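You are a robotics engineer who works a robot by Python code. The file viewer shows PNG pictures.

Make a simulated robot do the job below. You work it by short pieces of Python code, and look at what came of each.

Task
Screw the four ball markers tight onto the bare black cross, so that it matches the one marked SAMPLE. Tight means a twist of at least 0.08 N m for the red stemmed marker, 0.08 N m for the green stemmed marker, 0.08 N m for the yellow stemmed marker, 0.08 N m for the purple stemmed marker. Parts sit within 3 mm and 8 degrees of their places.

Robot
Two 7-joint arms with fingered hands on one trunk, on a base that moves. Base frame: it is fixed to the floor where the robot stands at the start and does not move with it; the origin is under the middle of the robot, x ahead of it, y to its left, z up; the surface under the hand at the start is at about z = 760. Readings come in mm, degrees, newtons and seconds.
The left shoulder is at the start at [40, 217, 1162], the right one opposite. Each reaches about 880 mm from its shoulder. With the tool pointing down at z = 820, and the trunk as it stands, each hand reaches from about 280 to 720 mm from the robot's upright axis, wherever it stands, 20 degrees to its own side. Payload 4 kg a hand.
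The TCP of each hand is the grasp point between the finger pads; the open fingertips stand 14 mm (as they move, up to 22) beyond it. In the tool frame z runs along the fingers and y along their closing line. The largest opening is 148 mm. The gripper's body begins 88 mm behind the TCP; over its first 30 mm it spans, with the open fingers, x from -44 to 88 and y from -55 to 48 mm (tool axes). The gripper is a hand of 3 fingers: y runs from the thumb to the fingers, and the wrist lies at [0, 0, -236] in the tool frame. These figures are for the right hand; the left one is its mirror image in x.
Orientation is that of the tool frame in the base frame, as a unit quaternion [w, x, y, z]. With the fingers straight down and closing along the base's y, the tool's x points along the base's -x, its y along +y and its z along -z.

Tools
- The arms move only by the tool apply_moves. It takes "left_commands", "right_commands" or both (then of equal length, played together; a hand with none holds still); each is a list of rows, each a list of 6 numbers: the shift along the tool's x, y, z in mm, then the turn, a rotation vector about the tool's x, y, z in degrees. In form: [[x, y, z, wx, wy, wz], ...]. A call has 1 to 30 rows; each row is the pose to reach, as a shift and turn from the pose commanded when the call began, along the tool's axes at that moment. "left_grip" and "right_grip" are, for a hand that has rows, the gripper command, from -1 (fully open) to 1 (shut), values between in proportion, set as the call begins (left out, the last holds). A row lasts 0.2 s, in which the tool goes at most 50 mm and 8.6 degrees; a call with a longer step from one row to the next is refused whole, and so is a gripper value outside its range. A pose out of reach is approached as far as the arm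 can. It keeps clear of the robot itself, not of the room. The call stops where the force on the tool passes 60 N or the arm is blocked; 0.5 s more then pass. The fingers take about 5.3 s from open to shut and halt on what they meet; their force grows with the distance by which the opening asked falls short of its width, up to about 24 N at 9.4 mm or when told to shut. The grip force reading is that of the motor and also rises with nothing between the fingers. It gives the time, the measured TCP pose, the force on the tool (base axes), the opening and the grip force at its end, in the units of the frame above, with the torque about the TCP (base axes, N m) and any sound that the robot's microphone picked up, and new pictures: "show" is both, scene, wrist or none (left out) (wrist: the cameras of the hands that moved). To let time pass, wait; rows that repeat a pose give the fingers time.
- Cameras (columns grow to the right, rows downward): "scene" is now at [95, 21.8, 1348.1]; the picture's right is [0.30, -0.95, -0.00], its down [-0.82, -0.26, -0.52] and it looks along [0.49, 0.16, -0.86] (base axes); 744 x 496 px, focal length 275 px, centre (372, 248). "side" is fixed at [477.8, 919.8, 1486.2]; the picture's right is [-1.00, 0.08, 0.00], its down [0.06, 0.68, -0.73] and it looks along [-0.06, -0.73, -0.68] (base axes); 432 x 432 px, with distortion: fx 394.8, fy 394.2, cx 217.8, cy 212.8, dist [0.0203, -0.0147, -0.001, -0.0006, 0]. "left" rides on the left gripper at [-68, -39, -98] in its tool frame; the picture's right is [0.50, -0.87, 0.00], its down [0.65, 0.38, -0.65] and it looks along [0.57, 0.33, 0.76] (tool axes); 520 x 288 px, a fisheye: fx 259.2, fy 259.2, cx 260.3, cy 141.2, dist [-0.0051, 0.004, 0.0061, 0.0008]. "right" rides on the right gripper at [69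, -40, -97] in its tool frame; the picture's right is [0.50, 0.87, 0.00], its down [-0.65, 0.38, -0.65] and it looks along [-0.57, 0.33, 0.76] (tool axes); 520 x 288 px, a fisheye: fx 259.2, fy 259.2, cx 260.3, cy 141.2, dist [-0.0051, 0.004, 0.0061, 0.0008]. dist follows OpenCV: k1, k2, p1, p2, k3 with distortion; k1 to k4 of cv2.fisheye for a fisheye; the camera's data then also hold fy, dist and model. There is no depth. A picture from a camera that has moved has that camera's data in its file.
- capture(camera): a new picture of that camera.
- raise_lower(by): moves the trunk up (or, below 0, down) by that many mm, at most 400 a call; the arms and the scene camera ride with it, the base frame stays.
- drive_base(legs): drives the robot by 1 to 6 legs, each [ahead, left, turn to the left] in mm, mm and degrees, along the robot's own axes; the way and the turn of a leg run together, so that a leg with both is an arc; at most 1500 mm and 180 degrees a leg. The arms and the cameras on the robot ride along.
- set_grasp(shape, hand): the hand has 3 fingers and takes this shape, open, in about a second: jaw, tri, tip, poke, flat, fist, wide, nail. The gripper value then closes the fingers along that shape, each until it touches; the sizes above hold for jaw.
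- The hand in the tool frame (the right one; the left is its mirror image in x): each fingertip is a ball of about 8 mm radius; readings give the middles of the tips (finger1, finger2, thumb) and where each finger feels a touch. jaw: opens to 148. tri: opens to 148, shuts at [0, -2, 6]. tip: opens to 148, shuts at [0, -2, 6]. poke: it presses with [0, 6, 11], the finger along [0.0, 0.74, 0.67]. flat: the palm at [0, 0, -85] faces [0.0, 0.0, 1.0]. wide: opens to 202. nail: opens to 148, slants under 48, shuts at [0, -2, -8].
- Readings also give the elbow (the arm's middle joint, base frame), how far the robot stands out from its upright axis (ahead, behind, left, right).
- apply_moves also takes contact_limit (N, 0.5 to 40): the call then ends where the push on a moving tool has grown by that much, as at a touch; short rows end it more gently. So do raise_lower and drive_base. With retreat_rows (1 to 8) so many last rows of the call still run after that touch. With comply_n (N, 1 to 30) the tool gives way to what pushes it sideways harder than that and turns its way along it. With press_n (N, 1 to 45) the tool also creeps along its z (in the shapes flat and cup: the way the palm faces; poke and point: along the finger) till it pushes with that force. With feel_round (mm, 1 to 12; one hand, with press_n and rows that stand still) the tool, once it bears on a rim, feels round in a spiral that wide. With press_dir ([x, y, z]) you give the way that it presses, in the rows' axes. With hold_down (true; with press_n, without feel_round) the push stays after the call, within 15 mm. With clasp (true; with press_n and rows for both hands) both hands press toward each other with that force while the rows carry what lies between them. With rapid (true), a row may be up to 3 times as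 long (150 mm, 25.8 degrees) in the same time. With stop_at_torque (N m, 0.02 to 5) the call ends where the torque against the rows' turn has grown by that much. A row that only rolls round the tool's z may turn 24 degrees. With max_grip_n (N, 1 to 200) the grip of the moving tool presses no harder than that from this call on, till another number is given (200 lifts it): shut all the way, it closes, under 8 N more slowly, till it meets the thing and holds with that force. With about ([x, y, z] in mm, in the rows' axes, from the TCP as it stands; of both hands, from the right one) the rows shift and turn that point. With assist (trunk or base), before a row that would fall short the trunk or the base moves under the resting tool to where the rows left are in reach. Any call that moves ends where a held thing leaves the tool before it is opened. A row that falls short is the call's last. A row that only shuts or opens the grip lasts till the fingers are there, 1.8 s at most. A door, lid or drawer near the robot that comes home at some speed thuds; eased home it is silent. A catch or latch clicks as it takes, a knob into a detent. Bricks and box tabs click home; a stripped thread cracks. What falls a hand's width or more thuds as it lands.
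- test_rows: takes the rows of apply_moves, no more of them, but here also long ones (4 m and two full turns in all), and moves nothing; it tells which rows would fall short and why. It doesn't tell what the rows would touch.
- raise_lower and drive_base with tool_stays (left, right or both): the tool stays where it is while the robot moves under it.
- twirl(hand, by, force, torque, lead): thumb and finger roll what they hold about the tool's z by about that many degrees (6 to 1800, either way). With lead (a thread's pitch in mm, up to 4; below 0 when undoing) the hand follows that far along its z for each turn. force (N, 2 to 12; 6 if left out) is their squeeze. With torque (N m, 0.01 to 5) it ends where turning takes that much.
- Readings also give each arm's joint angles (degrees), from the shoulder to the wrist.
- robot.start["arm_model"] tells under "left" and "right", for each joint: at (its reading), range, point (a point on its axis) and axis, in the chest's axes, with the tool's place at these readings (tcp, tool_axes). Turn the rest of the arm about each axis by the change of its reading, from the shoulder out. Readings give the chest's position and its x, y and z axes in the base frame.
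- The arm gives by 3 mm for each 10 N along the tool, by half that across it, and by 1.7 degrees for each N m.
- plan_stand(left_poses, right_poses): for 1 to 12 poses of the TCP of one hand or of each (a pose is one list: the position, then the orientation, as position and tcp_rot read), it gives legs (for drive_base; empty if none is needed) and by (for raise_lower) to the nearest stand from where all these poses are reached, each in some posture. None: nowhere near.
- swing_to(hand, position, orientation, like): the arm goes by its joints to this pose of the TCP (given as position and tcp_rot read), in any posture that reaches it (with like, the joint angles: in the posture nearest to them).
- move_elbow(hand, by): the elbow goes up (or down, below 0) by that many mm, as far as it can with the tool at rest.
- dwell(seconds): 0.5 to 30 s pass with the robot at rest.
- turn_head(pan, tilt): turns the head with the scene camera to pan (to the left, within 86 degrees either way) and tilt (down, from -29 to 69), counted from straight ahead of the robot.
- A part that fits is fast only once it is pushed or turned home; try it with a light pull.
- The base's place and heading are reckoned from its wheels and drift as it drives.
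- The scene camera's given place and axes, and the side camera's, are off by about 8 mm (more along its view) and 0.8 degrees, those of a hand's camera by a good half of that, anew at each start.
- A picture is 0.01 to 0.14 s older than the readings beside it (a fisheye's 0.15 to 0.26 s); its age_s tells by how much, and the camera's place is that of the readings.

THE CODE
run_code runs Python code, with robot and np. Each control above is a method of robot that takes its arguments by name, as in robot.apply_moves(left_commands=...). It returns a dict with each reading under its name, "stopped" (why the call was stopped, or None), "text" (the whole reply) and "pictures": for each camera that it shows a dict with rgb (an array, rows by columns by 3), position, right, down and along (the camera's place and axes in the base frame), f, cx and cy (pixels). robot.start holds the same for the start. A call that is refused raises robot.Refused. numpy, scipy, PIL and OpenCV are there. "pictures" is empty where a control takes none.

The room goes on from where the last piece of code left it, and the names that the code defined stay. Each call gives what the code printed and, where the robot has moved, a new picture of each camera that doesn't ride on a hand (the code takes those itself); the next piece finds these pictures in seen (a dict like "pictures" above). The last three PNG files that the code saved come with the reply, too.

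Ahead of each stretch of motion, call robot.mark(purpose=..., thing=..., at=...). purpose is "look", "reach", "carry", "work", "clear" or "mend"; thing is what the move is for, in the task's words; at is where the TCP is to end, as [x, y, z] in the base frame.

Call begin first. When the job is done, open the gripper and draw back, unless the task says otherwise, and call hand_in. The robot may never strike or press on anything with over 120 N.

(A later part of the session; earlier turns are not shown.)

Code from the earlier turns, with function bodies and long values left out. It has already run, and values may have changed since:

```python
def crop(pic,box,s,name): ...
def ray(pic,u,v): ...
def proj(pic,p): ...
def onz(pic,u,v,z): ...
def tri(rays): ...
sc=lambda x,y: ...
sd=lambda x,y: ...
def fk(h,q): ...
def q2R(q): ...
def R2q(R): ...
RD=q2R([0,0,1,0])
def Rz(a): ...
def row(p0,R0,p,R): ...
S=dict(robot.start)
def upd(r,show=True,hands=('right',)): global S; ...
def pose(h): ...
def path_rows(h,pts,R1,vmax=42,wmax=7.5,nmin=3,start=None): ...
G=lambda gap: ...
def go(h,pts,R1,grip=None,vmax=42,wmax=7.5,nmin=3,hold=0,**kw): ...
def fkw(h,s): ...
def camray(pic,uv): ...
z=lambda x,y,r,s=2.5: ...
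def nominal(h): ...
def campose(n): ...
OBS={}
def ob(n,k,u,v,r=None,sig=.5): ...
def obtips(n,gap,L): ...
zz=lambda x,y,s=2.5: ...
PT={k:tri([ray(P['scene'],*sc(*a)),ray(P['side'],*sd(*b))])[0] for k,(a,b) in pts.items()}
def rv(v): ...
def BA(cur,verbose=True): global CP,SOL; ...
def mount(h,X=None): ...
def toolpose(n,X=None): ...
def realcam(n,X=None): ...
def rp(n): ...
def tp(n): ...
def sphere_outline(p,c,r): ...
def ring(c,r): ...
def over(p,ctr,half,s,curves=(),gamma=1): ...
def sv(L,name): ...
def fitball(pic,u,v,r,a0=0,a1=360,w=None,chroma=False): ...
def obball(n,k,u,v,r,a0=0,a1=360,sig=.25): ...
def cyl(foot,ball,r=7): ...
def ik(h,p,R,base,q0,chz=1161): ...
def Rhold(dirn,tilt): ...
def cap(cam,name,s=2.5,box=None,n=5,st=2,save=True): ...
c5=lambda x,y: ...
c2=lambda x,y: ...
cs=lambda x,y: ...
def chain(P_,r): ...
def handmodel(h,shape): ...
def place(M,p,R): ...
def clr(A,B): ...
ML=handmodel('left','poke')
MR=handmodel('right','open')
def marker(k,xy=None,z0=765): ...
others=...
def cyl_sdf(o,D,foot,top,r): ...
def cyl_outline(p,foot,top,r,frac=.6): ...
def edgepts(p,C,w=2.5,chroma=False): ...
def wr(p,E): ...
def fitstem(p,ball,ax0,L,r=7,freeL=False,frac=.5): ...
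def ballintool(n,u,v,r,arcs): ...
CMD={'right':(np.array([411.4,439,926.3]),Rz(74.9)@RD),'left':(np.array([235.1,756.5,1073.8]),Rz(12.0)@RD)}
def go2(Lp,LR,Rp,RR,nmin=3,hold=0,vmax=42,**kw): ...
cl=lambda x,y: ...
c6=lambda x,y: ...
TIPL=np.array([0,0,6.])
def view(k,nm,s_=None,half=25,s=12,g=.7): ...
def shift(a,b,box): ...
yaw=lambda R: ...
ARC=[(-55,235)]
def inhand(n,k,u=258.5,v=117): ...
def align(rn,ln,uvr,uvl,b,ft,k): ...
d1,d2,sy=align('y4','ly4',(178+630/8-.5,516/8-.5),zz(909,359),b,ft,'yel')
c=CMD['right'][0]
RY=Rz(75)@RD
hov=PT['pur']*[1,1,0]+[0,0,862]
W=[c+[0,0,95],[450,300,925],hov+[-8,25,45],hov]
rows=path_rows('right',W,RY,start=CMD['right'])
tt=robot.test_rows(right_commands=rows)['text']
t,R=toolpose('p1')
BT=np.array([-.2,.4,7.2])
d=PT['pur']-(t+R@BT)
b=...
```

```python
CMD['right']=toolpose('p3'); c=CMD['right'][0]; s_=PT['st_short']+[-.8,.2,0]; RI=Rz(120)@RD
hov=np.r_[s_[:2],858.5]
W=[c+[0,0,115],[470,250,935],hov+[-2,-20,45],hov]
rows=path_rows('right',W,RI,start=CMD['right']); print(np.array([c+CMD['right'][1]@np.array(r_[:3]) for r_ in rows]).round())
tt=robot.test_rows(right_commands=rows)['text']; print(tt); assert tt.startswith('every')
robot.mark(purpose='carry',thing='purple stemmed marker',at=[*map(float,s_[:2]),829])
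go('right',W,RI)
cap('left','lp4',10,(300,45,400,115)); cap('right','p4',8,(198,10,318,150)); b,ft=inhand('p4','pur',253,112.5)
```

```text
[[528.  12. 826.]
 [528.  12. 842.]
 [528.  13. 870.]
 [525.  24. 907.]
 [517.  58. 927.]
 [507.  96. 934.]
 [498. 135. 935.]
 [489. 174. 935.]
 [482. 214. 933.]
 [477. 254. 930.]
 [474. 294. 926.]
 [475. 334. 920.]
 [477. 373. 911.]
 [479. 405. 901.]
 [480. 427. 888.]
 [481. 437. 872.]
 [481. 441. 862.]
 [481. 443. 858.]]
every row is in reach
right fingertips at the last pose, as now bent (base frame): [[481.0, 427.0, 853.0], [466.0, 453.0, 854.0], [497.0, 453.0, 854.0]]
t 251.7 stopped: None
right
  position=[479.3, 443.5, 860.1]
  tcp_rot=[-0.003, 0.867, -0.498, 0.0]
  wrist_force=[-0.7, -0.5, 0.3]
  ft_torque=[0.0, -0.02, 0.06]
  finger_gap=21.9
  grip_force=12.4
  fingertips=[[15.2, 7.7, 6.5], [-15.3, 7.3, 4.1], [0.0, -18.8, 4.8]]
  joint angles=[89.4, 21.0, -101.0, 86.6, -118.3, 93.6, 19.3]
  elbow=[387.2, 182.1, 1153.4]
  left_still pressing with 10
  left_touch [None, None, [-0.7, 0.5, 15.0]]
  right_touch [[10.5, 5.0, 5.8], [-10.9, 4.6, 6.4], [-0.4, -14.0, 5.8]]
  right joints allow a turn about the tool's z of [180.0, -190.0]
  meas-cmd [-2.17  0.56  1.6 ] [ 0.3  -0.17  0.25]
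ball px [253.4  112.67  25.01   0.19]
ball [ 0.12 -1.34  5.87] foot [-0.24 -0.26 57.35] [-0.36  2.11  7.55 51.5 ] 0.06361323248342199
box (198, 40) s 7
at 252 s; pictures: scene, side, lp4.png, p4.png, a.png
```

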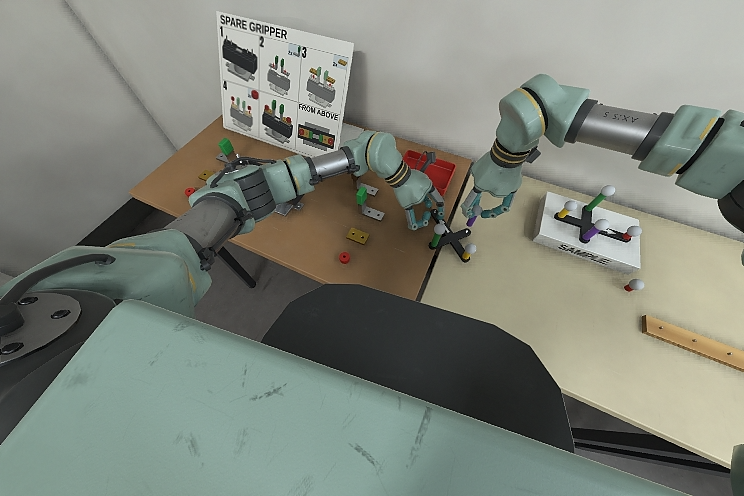

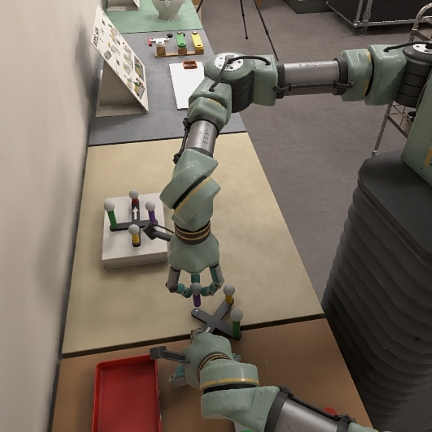

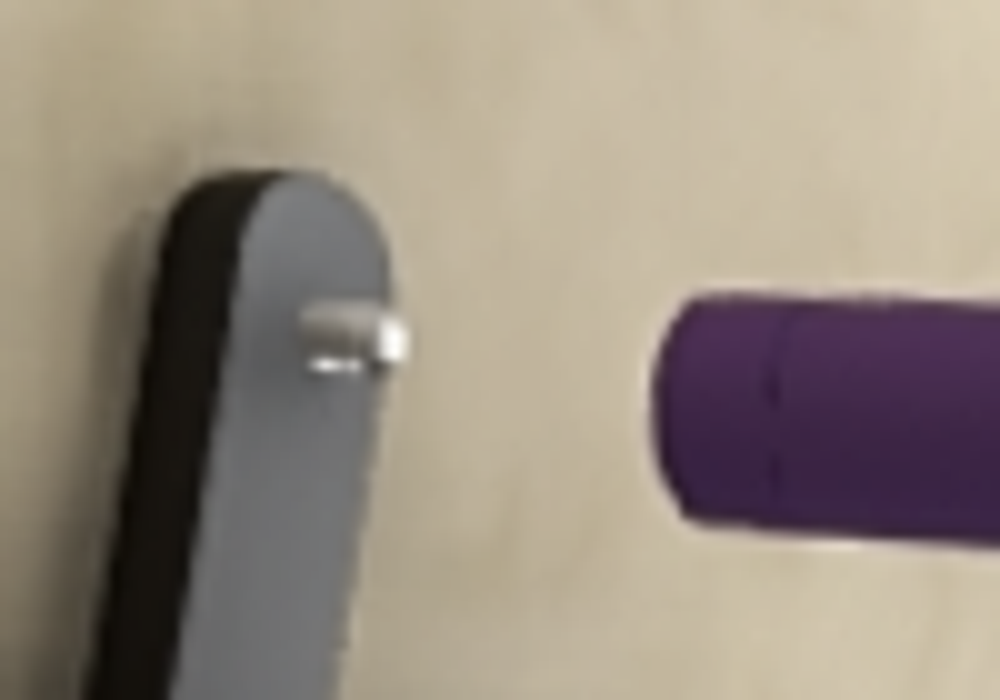

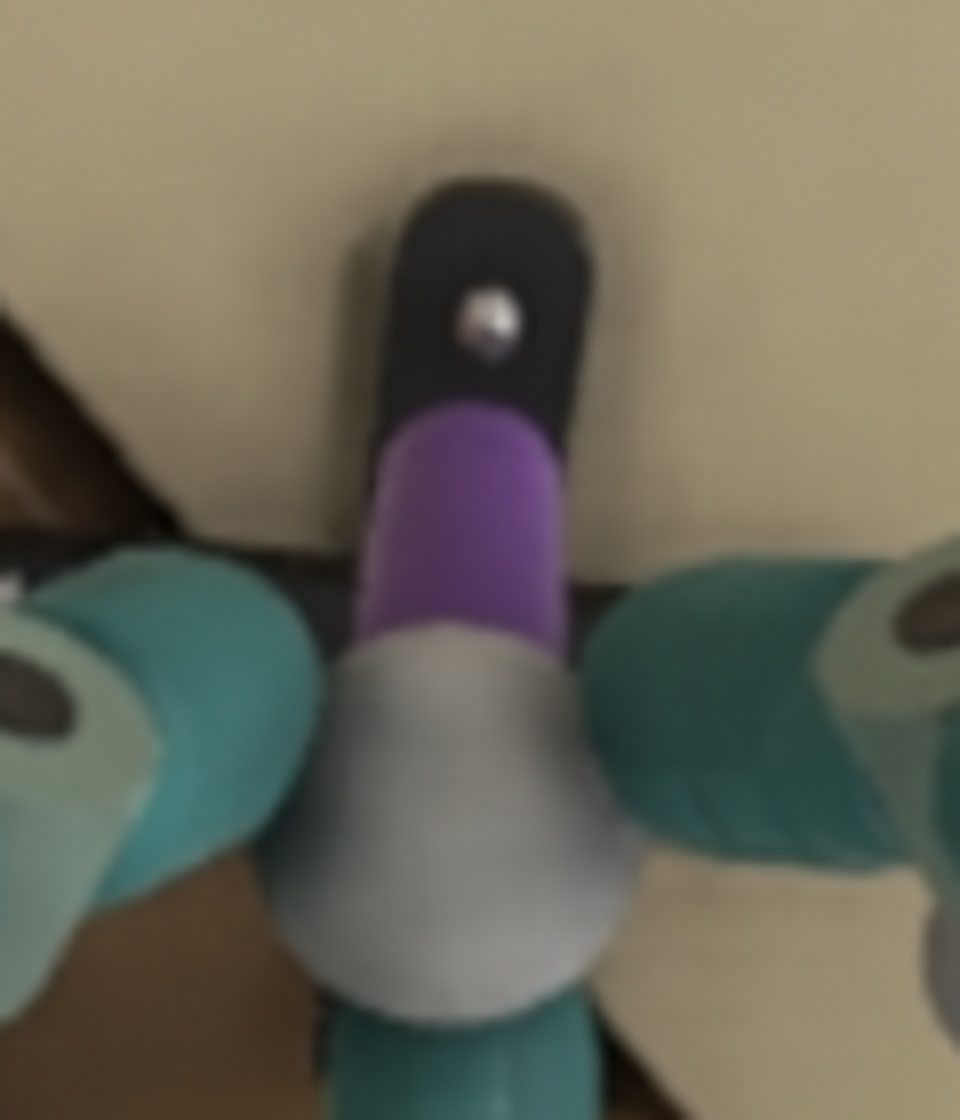

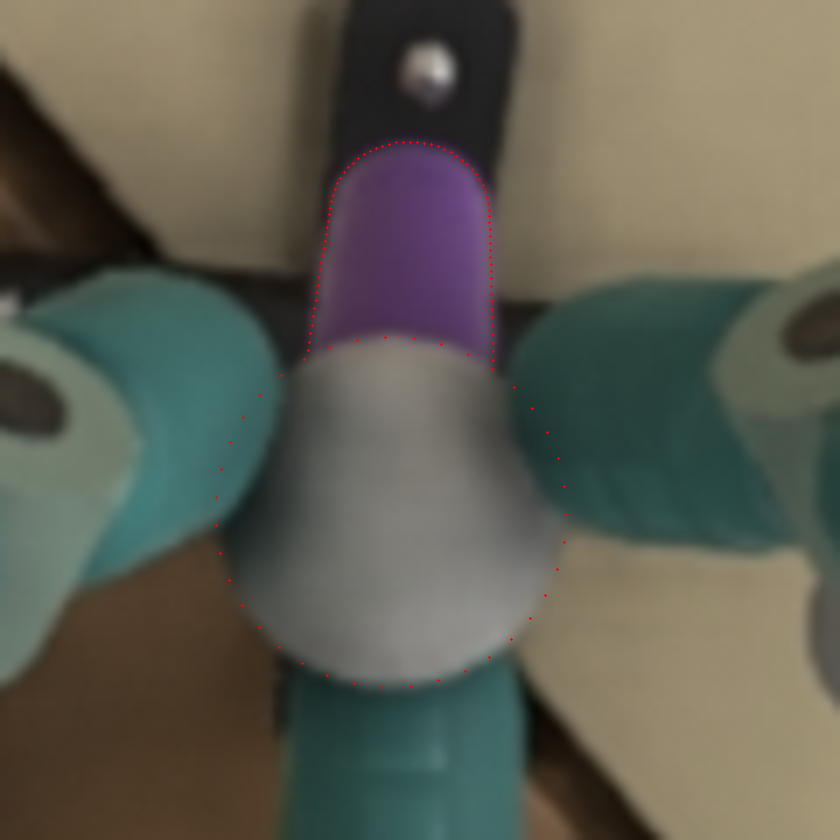

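```python
d1,d2,sp=align('p4','lp4',(198+490/8-.5,10+324/8-.5),(300+354/10-.5,45+337/10-.5),b,ft,'pur')
assert np.linalg.norm((d1-d2)[:2])<1.5
d=(d1+2*d2)/3+[0,0,2.8+1.2]
go('right',[CMD['right'][0]+d*[1,1,.5],CMD['right'][0]+d],CMD['right'][1],vmax=10,nmin=4)
view('pur','p5',sp,25,12)
```

```text
stud [481.53 441.59 770.6 ] [481.57 441.75 769.32] [0.4, 0.4] foot [480.08 444.09 802.59] [479.09 444.84 799.2 ] [0.3, 0.3] [-3.68  0.93]
one cam [  1.45  -2.5  -31.99] two cams [  2.48  -3.1  -29.89]
t 253.0 stopped: None
right
  position=[483.3, 440.7, 832.7]
  tcp_rot=[-0.003, 0.867, -0.498, 0.0]
  wrist_force=[0.7, -0.6, -0.3]
  ft_torque=[0.01, -0.01, -0.04]
  finger_gap=21.9
  grip_force=12.4
  fingertips=[[15.2, 7.7, 6.5], [-15.3, 7.3, 4.1], [0.0, -18.8, 4.8]]
  joint angles=[86.7, 20.9, -101.7, 85.1, -119.4, 91.2, 19.4]
  elbow=[388.3, 182.1, 1133.0]
  left_still pressing with 10
  left_touch [None, None, [-0.4, 0.6, 15.1]]
  right_touch [[9.9, 4.8, 5.3], [-10.3, 5.2, 6.5], [0.2, -14.3, 6.2]]
  right joints allow a turn about the tool's z of [180.0, -190.0]
  meas-cmd [-0.31  0.66  0.79] [ 0.3  -0.17  0.25]
tool [483.09 440.84 833.11] fk [ 537.3    25.77 -325.47]
box (313, 54) s 12
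box (183, 25) s 4
at 253 s; pictures: scene, side, p5.png
```

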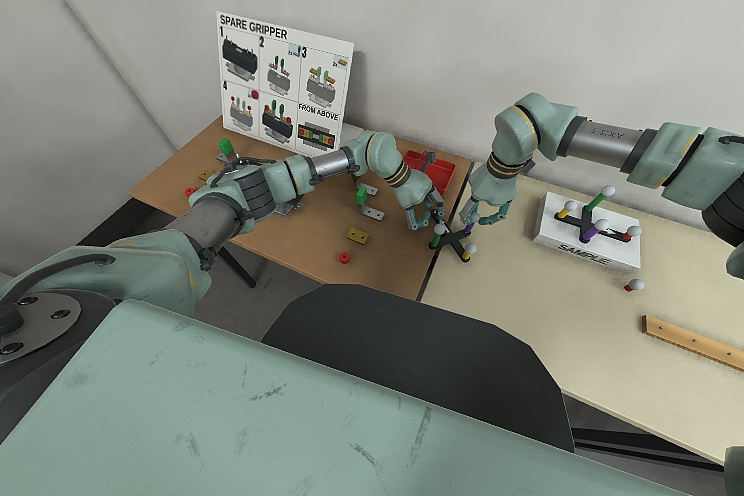

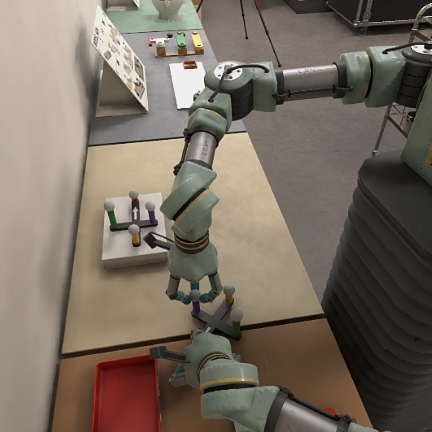

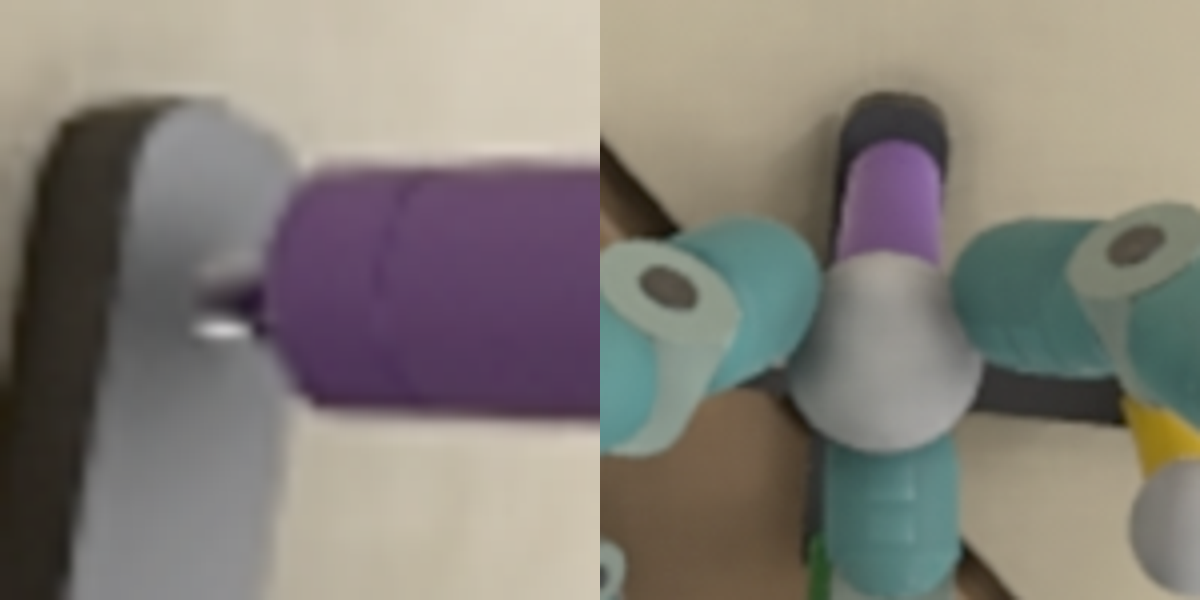

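```python
robot.mark(purpose='work',thing='purple stemmed marker',at=[482,441.5,826])
e=CMD['right'][1].T@[-.5,.25,0]
r=upd(robot.apply_moves(right_commands=[[float(e[0]),float(e[1]),dz,0,0,0] for dz in (.6,1.5,2.4,3.2,3.9,4.5,5.1)],contact_limit=3.5))
view('pur','p6',sp,25,12)
```

```text
t 254.5 stopped: None
right
  position=[481.5, 441.2, 828.7]
  tcp_rot=[-0.004, 0.867, -0.498, 0.0]
  wrist_force=[-0.9, 0.5, 3.5]
  ft_torque=[0.06, -0.04, 0.02]
  finger_gap=21.9
  grip_force=12.2
  fingertips=[[15.2, 7.7, 6.5], [-15.0, 7.8, 6.1], [0.0, -18.8, 4.8]]
  joint angles=[86.3, 20.9, -101.7, 85.1, -119.7, 90.9, 19.6]
  elbow=[385.8, 181.5, 1134.7]
  left_still pressing with 10
  left_touch [None, None, [0.6, 1.5, 14.6]]
  right_touch [[9.9, 5.9, 6.8], [-11.2, 6.2, 6.0], [0.2, -13.6, 6.1]]
  right joints allow a turn about the tool's z of [180.0, -190.0]
tool [482.47 442.08 829.02] fk [ 536.98   25.87 -328.75]
box (313, 54) s 12
box (183, 25) s 4
at 255 s; pictures: scene, side, p6.png
```

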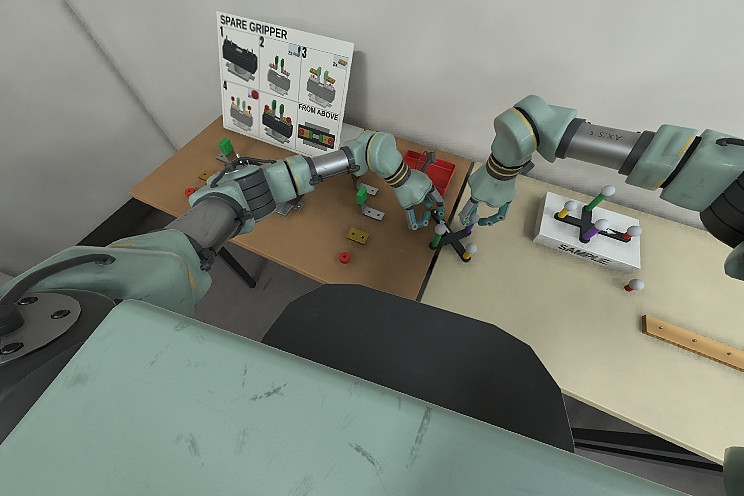

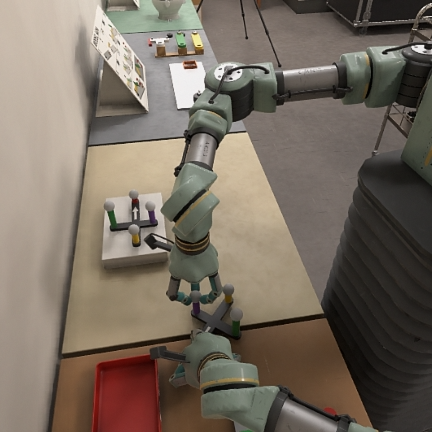

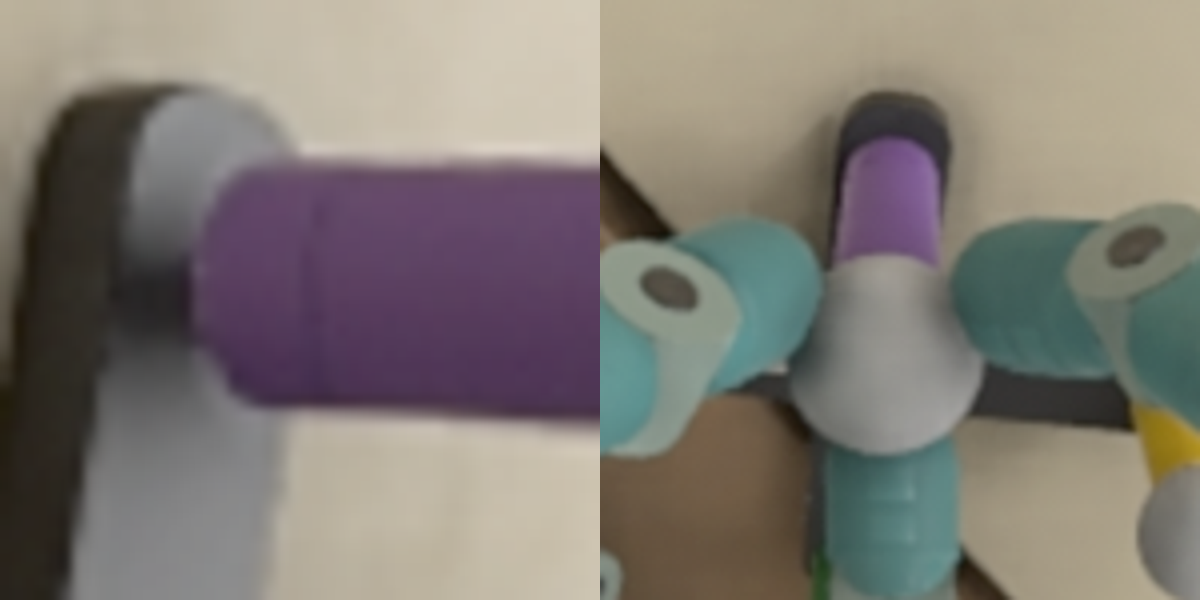

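```python
r=upd(robot.twirl(hand='right',by=1700,force=8,torque=0.13,lead=0.6))
view('pur','p7',sp,25,12); print(ballintool('rp7',256.5,119,25.5,[(-60,50),(130,240),(250,290),(65,125)]),yaw(pose('right')[1]))
```

```text
t 314.9 stopped: None
right
  position=[484.2, 442.1, 825.7]
  tcp_rot=[0.006, 0.346, 0.938, -0.002]
  wrist_force=[0.2, -0.4, 0.6]
  ft_torque=[0.02, -0.01, 0.03]
  finger_gap=31.4
  grip_force=0.1
  fingertips=[[21.1, 11.7, 6.1], [-19.9, 12.6, 5.9], [-0.1, -24.6, 5.4]]
  joint angles=[75.9, 20.7, -85.2, 84.2, -138.1, 107.5, 171.2]
  elbow=[377.9, 185.0, 1076.4]
  left_mean force [-0.02, -0.52, 10.3]
  left_still pressing with 10
  left_touch [None, None, [1.6, 1.0, 15.9]]
  right_mean force [0.16, 0.32, -1.08]
  fingers rolled 1240.0
  strokes 8
tool [483.74 441.73 825.4 ] fk [ 538.02   27.08 -332.97]
box (313, 54) s 12
box (183, 25) s 4
ball px [256.41 115.68  24.98   0.17]
[-0.28  0.61  5.13] [ -0.23  -0.7  -40.49]
at 315 s; pictures: scene, side, p7.png
```

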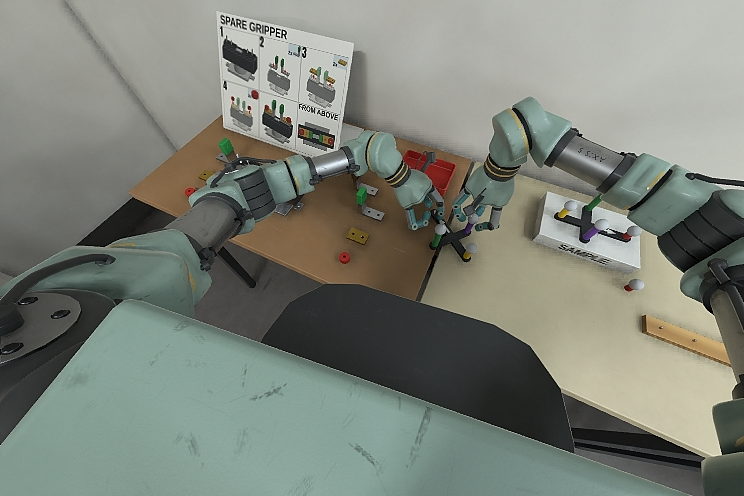

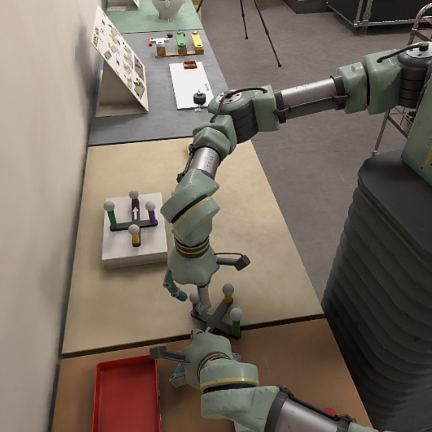

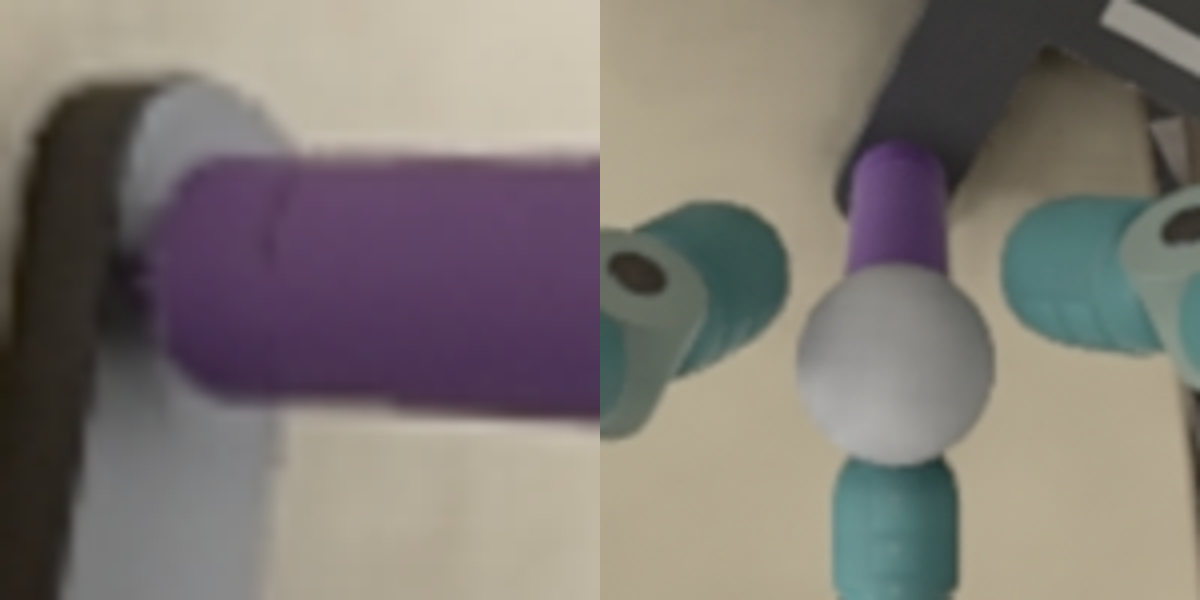

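```python
r=upd(robot.twirl(hand='right',by=540,force=8,torque=0.13,lead=0.6))
view('pur','p8',sp,25,12); print(ballintool('rp8',256.5,119,25.5,[(-60,50),(130,240),(250,290),(65,125)]),yaw(pose('right')[1]))
```

```text
t 343.8 stopped: the twist at the wrist rose to the torque asked for
right
  position=[482.4, 440.9, 820.7]
  tcp_rot=[-0.002, 0.783, -0.622, 0.005]
  wrist_force=[1.1, -0.1, 1.1]
  ft_torque=[0.01, -0.02, -0.02]
  finger_gap=30.9
  grip_force=0.0
  fingertips=[[19.8, 11.6, 5.6], [-20.0, 11.8, 6.3], [-0.1, -24.6, 5.4]]
  joint angles=[87.5, 19.8, -105.6, 84.4, -117.1, 87.1, 38.8]
  elbow=[388.0, 189.2, 1137.3]
  left_mean force [0.14, 0.46, 9.88]
  left_still pressing with 10
  left_touch [None, None, [1.3, 0.4, 15.1]]
  right_mean force [-0.36, 0.05, -0.74]
  fingers rolled 232.0
  strokes 4
tool [483.16 441.32 820.5 ] fk [ 537.52   26.93 -338.37]
box (314, 54) s 12
box (183, 25) s 4
ball px [253.78 122.19  26.24   0.16]
[ 0.06 -0.94 -1.76] [ -0.66  -0.26 103.07]
at 344 s; pictures: scene, side, p8.png
```

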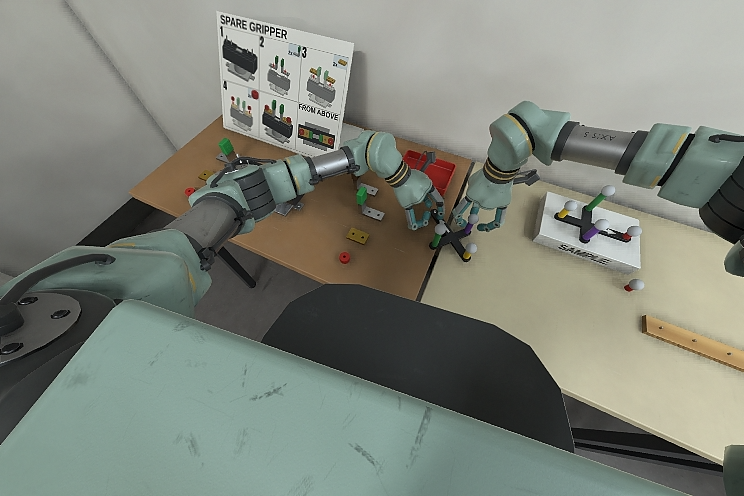

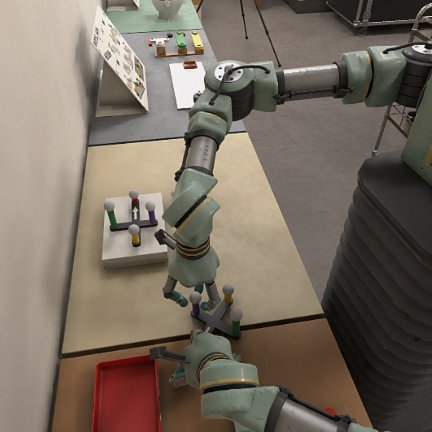

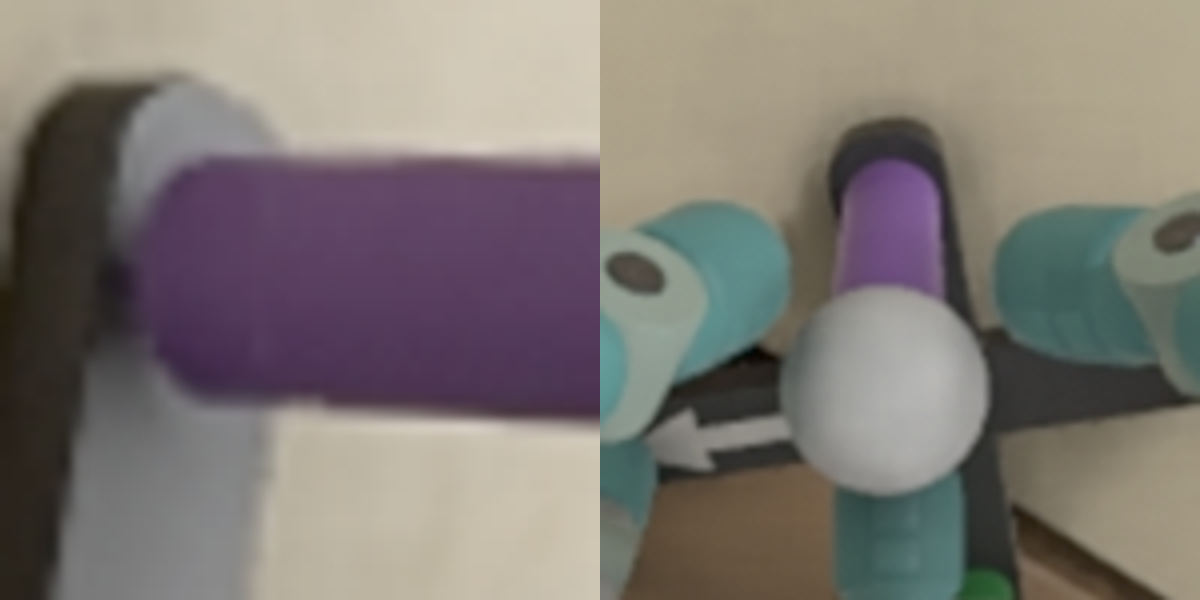

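```python
print('block',tri([ray(rp('g4'),*zz(377,133)),ray(rp('sc2'),*c2(1241,512))]),onz(rp('g4'),*zz(401,105),760))
cap('left','lq',2.5)
GB=np.array([407.5,498.7,833.6]); MG=handmodel('right','open'); sr=PT['st_arrow']
CMD['left']=toolpose('lq'); CMD['right']=toolpose('rp8')
for d in (125,135,145,155):
  for tl in (35,45):
    R=Rhold(d,tl); t=GB+[0,0,20.5]-R@TIPL; A=place(ML,t,R)
    rows=path_rows('left',[CMD['left'][0]+[-3,8,115],t+[0,0,40],t],R,start=CMD['left'])
    print(d,tl,[clr(A,place(MG,[*sr[:2],798],Rz(ps)@RD)) for ps in range(20,281,20)],[clr(A,place(MG,[*sr[:2],830],Rz(ps)@RD)) for ps in (220,240,260)],ik('left',t,R,(-60,415,12),S['left_joint angles'])[:2],robot.test_rows(left_commands=rows)['text'].split('\n')[0][:160])
```

```text
block (array([561.67,  72.46, 794.25]), [1.1, 1.1]) [562.12  72.18 760.  ]
125 35 [-3, -3, -3, -3, -3, -3, -3, -3, -3, -3, -3, -3, -3, -3] [-4, -5, -3] (array([  58.,   29.,  -69.,  113., -143.,   82.,  -14.]), 0.0) every row is in reach
125 45 [16, 16, 16, 16, 16, 16, 16, 16, 16, 16, 16, 16, 16, 14] [11, 10, 7] (array([  55.,   34.,  -70.,  116., -140.,   65.,  -10.]), 0.0) every row is in reach
135 35 [6, 12, 12, 12, 12, 12, 12, 12, 12, 12, 12, 12, 12, 12] [10, 8, 11] (array([  58.,   28.,  -70.,  117., -153.,   87.,   -1.]), 0.0) every row is in reach
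135 45 [16, 27, 26, 31, 31, 30, 24, 27, 26, 31, 31, 30, 24, 20] [25, 24, 16] (array([  53.,   33.,  -71.,  120., -155.,   71.,    5.]), 0.0) every row is in reach
145 35 [6, 25, 25, 25, 25, 25, 25, 25, 25, 25, 25, 25, 25, 25] [23, 21, 23] (array([  57.,   26.,  -71.,  120., -164.,   94.,    9.]), 0.0) every row is in reach
145 45 [16, 27, 26, 38, 46, 39, 32, 27, 26, 38, 46, 39, 32, 25] [39, 35, 27] (array([  69.,   33.,  -92.,  123., -164.,   68.,   35.]), 7.2) every row is in reach
155 35 [6, 27, 27, 36, 38, 38, 38, 27, 27, 36, 38, 38, 38, 27] [36, 33, 32] (array([  74.,   26.,  -93.,  122., -164.,   86.,   40.]), 0.0) every row is in reach
155 45 [16, 27, 26, 38, 53, 47, 40, 27, 26, 38, 53, 47, 40, 27] [53, 44, 36] (array([  85.,   27., -109.,  122., -164.,   67.,   59.]), 29.1) every row is in reach
at 344 s; pictures: scene, side, lq.png
```

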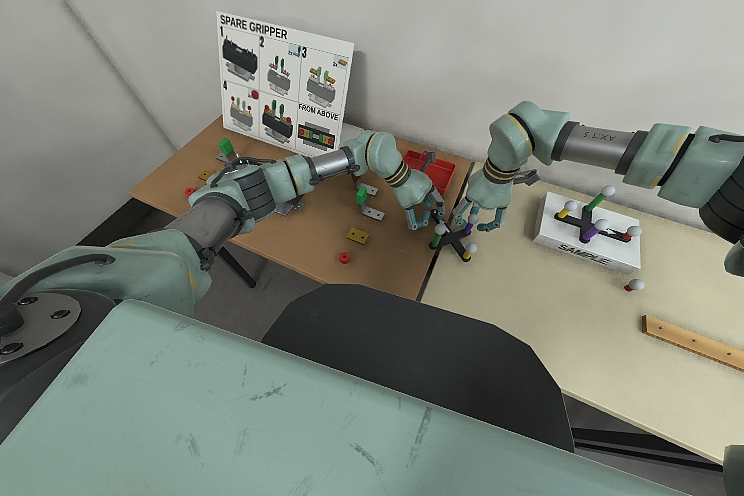

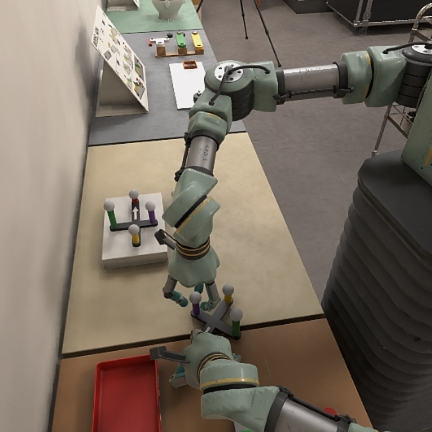

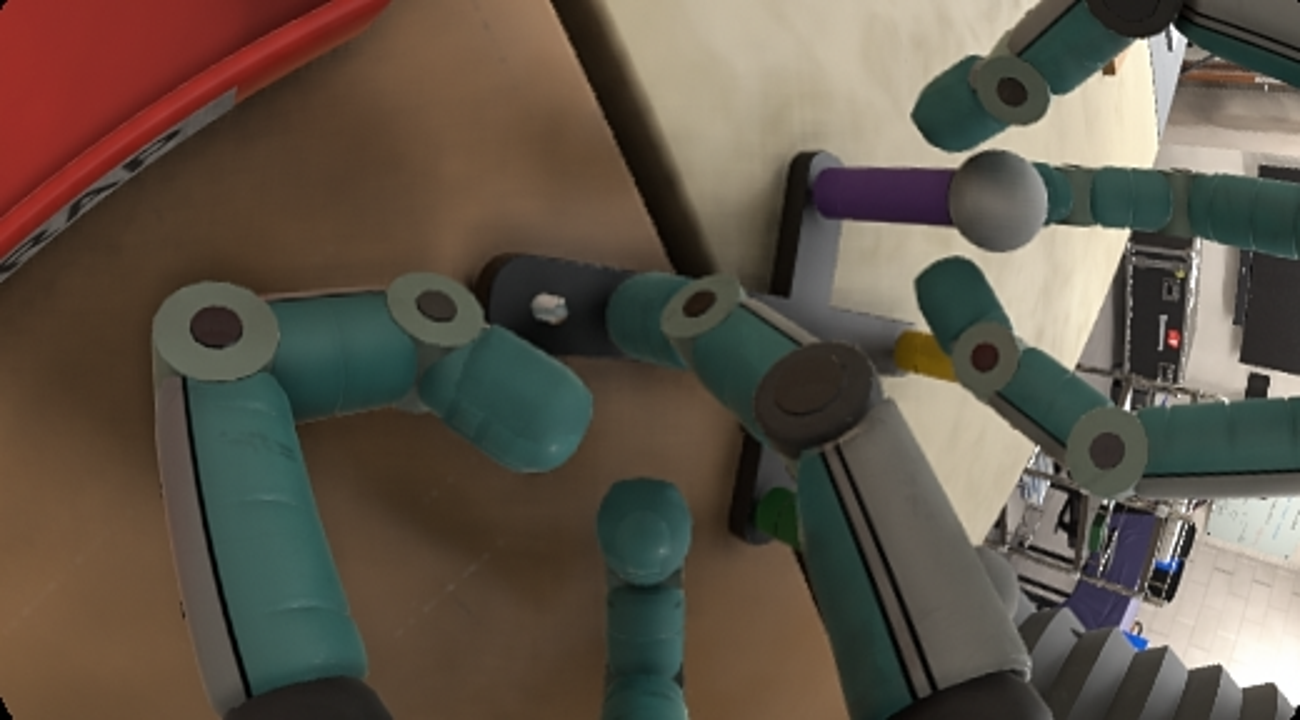

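```python
RH2=Rhold(142,46); tl=GB+[0,0,20.5+10]-RH2@TIPL
c=CMD['right'][0]; cL=CMD['left'][0]
RY=Rz(170)@RD; hov=PT['red']*[1,1,0]+[0,0,836]
WR=[c+[0,0,90],[480,300,930],hov+[-10,25,70],hov]
WL=[cL+[-4,12,70],cL+[-25,20,125],tl+[0,0,22],tl]
n=max(len(path_rows('left',WL,RH2,start=CMD['left'])),len(path_rows('right',WR,RY,start=CMD['right'])))
def poses(h,rows):
    p0,R0=CMD[h]; return [(p0+R0@np.array(r_[:3]),R0@rv(r_[3:])) for r_ in rows]
MK=np.vstack([marker(k,z0=768) for k in ('green','yel','pur')]); SM=np.array([np.r_[PT[k],12.5] for k in ('Sred','Sgreen','Syel','Spur')])
cc=[]
for (pl_,Rl_),(pr_,Rr_) in zip(poses('left',path_rows('left',WL,RH2,start=CMD['left'],nmin=n)),poses('right',path_rows('right',WR,RY,start=CMD['right'],nmin=n))):
    A=place(ML,pl_,Rl_); B_=place(MR,pr_,Rr_); cc.append((clr(A,B_),clr(A,MK),clr(B_,MK),clr(B_,SM),clr(A,others)))
cc=np.array(cc); print(cc.T); assert (cc.min(0)>=[12,12,2,12,12]).all()
robot.mark(purpose='clear',thing='purple stemmed marker',at=c.tolist())
upd(robot.apply_moves(right_commands=[[0]*6],right_grip=G(39)),False)
robot.mark(purpose='reach',thing='red stemmed marker',at=(PT['red']+[0,0,7]).tolist())
go2(WL,RH2,WR,RY)
cap('right','r1'); cap('left','lr1')
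```

```text
[[ 41  46  55  86 125 158 191 227 261 292 321 348 362 368 372 373]
 [ 44  44  43  37  36  39  46  54  58  52  41  32  24  15  10   8]
 [  4  11  35  64  88 113 141 172 205 237 265 288 298 300 300 301]
 [134 146 167 173 154 137 109  86  72  63  61  70  69  63  62  62]
 [ 27  31  39  52  68  85 103 103 103 105 108 113 116 114 113 112]]
Traceback (most recent call last):
  File "code50", line 14, in <module>
    cc=np.array(cc); print(cc.T); assert (cc.min(0)>=[12,12,2,12,12]).all()
                                         ~~~~~~~~~~~~~~~~~~~~~~~~~~~~~~~~^^
AssertionError
at 344 s; pictures: none, as the robot has not moved
```

```python
robot.mark(purpose='clear',thing='purple stemmed marker',at=c.tolist())
upd(robot.apply_moves(right_commands=[[0]*6],right_grip=G(39)),False)
robot.mark(purpose='reach',thing='red stemmed marker',at=(PT['red']+[0,0,7]).tolist())
go2(WL,RH2,WR,RY)
cap('right','r1'); cap('left','lr1'); cap('scene','sr1',8,(400,180,500,280))
```

```text
every row is in reach
left fingertips at the last pose, as now bent (base frame): [[391.0, 532.0, 879.0], [370.0, 505.0, 879.0], [407.0, 498.0, 859.0]]
right fingertips at the last pose, as now bent (base frame): [[545.0, 53.0, 828.0], [498.0, 61.0, 828.0], [528.0, 99.0, 828.0]]
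t 348.9 stopped: None
left
  position=[402.5, 499.1, 863.3]
  tcp_rot=[0.17, -0.402, 0.831, -0.345]
  wrist_force=[0.4, 0.3, -0.4]
  ft_torque=[-0.03, -0.03, -0.02]
  finger_gap=0.1
  grip_force=0.1
  fingertips=[[-16.9, 10.4, -31.9], [16.4, 9.3, -31.9], [0.6, 0.0, 6.4]]
  joint angles=[64.8, 33.7, -86.0, 124.6, -164.0, 70.0, 27.7]
  elbow=[178.6, 866.9, 1025.1]
right
  position=[522.9, 71.5, 834.7]
  tcp_rot=[-0.003, 0.996, -0.087, 0.001]
  wrist_force=[0.7, 0.0, -0.5]
  ft_torque=[0.01, 0.02, -0.05]
  finger_gap=38.9
  grip_force=0.0
  fingertips=[[24.0, 14.0, 6.6], [-23.7, 13.8, 6.1], [-0.1, -28.3, 5.6]]
  joint angles=[97.0, 60.5, -118.3, 83.6, -106.6, 80.4, -69.8]
  elbow=[282.9, -43.0, 1172.1]
  left joints allow a turn about the tool's z of [210.0, -150.0]
  right joints allow a turn about the tool's z of [250.0, -100.0]
right meas-cmd [-0.06  1.06 -1.3 ] [ 0.33 -0.14  0.02]
left meas-cmd [-1.6  -2.26 -4.97] [ 0.7   0.42 -0.24]
at 349 s; pictures: scene, side, r1.png, lr1.png, sr1.png
```

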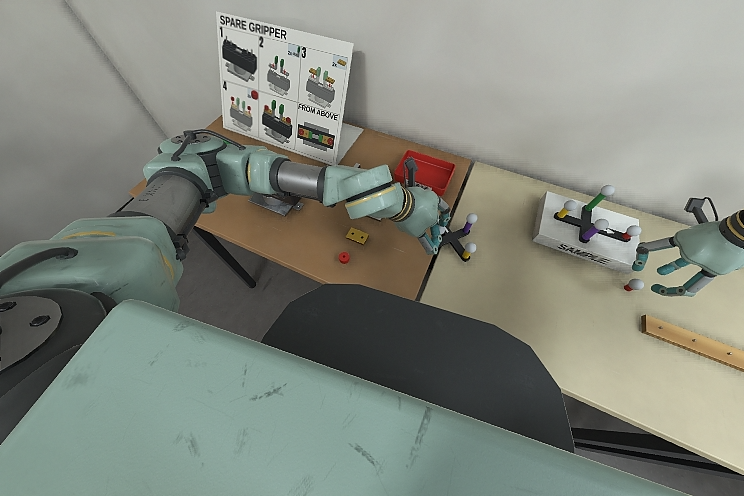

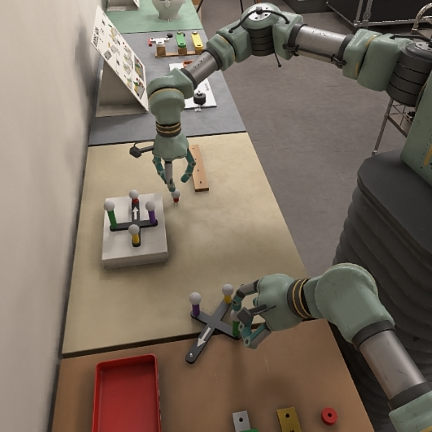

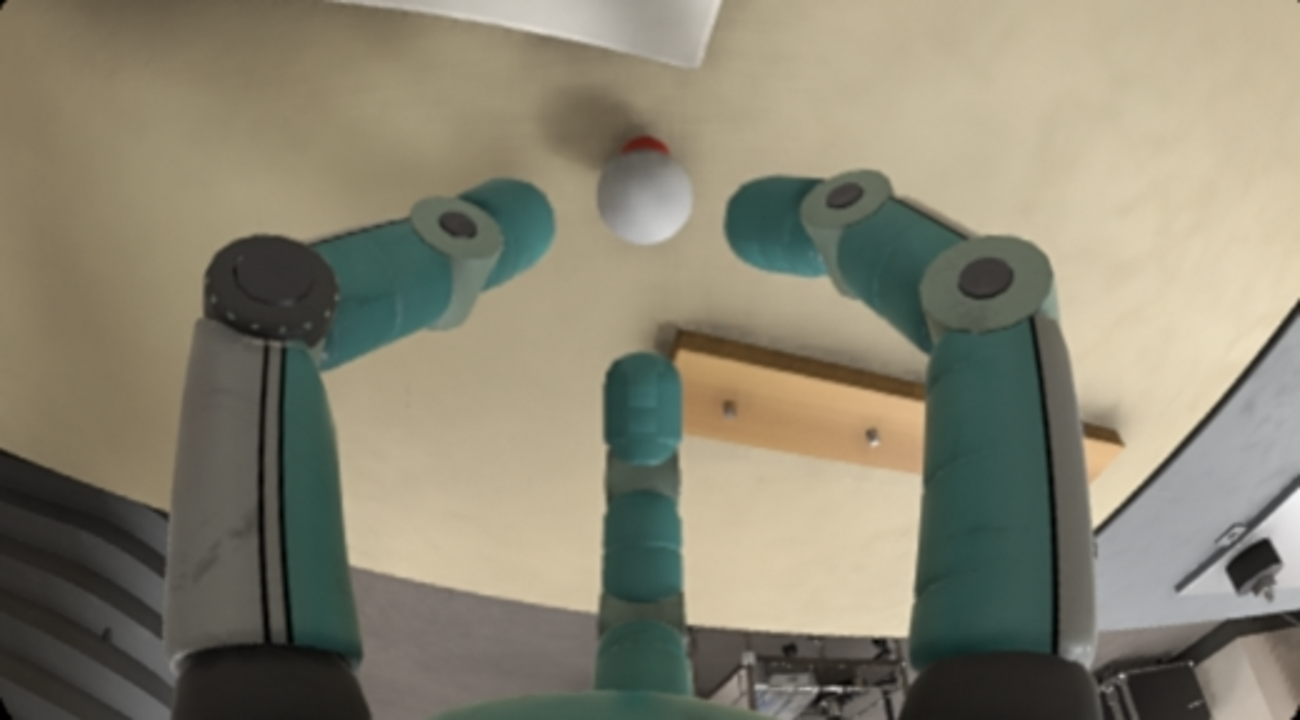

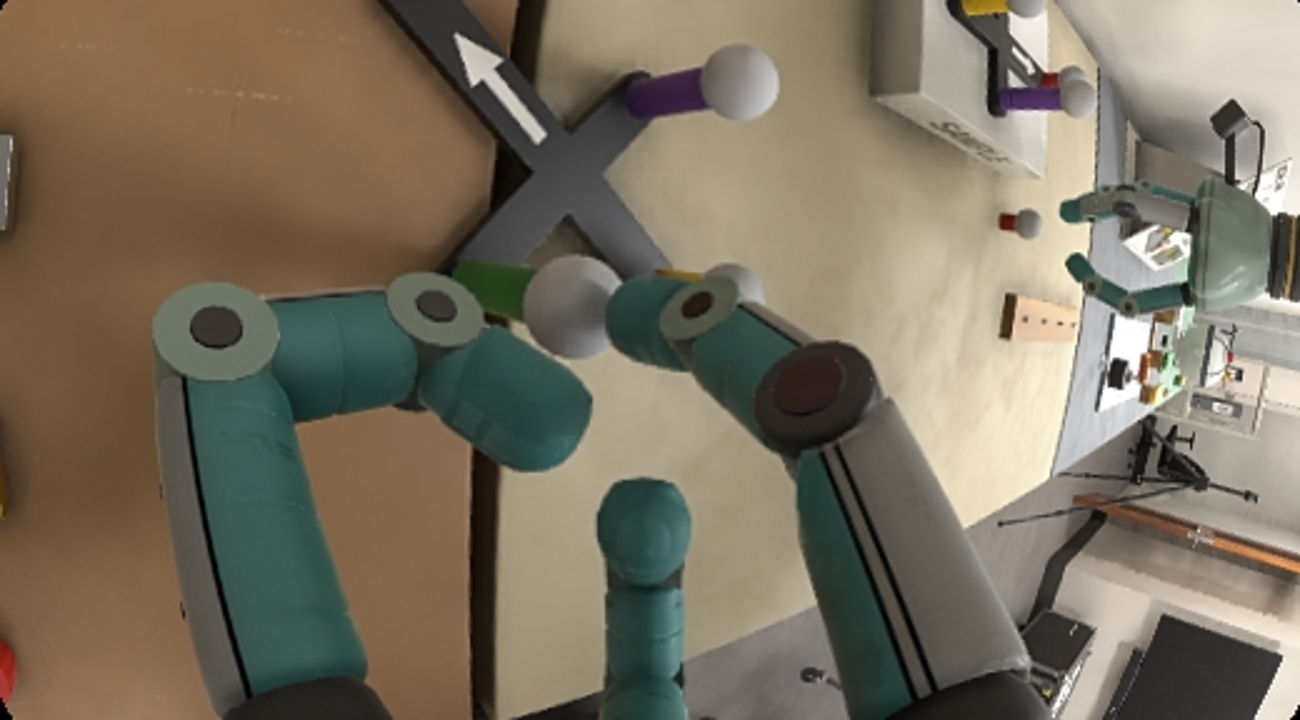

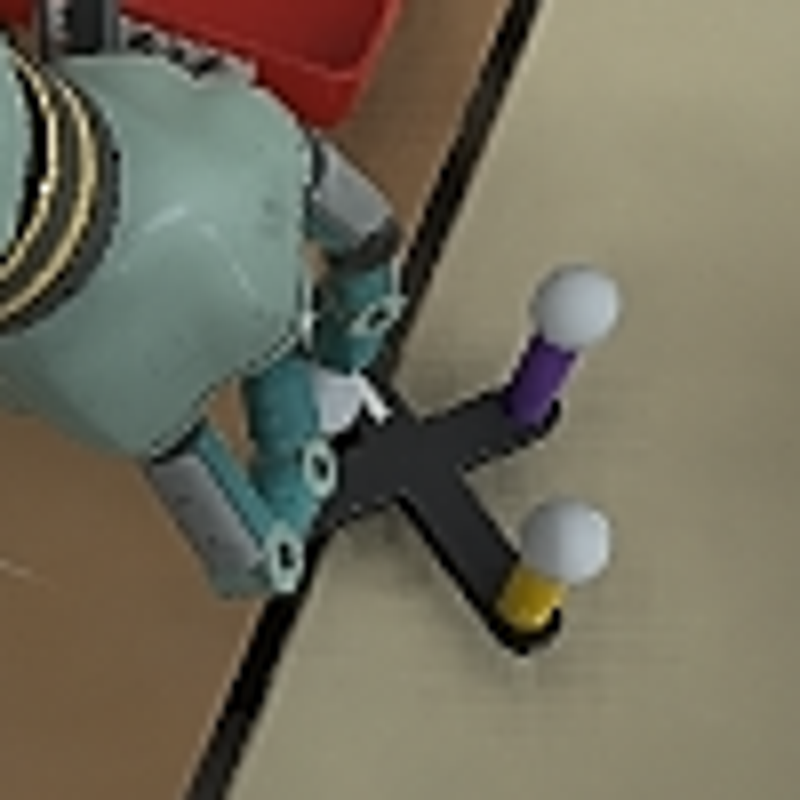

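```python
obball('r1','red',*z(645,197,48),ARC); BA(2,False)
t,R=toolpose('r1'); print(PT['red'],R.T@(PT['red']-t),ballintool('r1',*z(645,197,48),ARC))
bl=ballintool('lr1',*z(576,306,52),[(70,95),(160,300)]); tL,RL=toolpose('lr1'); gb=tL+RL@bl
pl=rp('lr1'); f=fitball(pl,*z(576,306,52),[(70,95),(160,300)],chroma=True)
print('green ball',gb,onz(pl,*f[:2],833.6),'tip',tL+RL@TIPL,'arrow',onz(pl,*zz(455,32),768),onz(pl,*zz(542,140),768))
for d_,t_ in ((142,46),(138,48),(135,48),(135,52),(132,52),(138,55)):
    R=Rhold(d_,t_); t=GB+[0,0,20.5]-R@TIPL; A=place(ML,t,R)
    print(d_,t_,proj(tp('lr1'),R.T@(sr-t)),[clr(A,place(MG,[*sr[:2],798],Rz(ps)@RD)) for ps in range(40,261,20)],ik('left',t,R,(-60,415,12),S['left_joint angles'])[:2])
```

```text
r1 red [257.38  78.17  19.04   0.07]
cost 39.04975789808562 367
ball px [257.38  78.17  19.04   0.07]
[522.29  70.55 784.75] [-1.63  1.69 49.89] [-1.99  1.84 50.55]
ball px [229.53 122.48  20.85   0.08]
green ball [405.67 497.3  833.68] [405.67 497.25 833.6 ] tip [405.98 496.23 859.42] arrow [484.51 519.99 768.  ] [456.89 481.17 768.  ]
142 46 [172.23  -9.89] [27, 26, 37, 43, 36, 29, 27, 26, 37, 43, 36, 29] (array([  63.,   34.,  -86.,  123., -164.,   68.,   28.]), 1.3)
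138 48 [160.23  -6.43] [27, 26, 37, 41, 32, 25, 27, 26, 37, 41, 32, 25] (array([  63.,   36.,  -87.,  122., -161.,   60.,   26.]), 0.0)
135 48 [153.89  -5.34] [27, 26, 37, 37, 29, 23, 26, 26, 37, 37, 29, 23] (array([  64.,   36.,  -86.,  121., -156.,   57.,   22.]), 0.0)
135 52 [146.94  -0.11] [26, 26, 37, 38, 28, 22, 26, 26, 37, 38, 28, 22] (array([  62.,   38.,  -87.,  121., -160.,   51.,   26.]), 0.0)
132 52 [140.67   1.36] [26, 26, 37, 34, 25, 20, 26, 26, 37, 34, 25, 20] (array([  63.,   38.,  -87.,  120., -154.,   48.,   21.]), 0.0)
138 55 [147.91   2.81] [27, 26, 37, 42, 31, 24, 27, 26, 37, 42, 31, 24] (array([  47.,   36.,  -71.,  123., -164.,   59.,   15.]), 0.0)
at 349 s; pictures: none, as the robot has not moved
```

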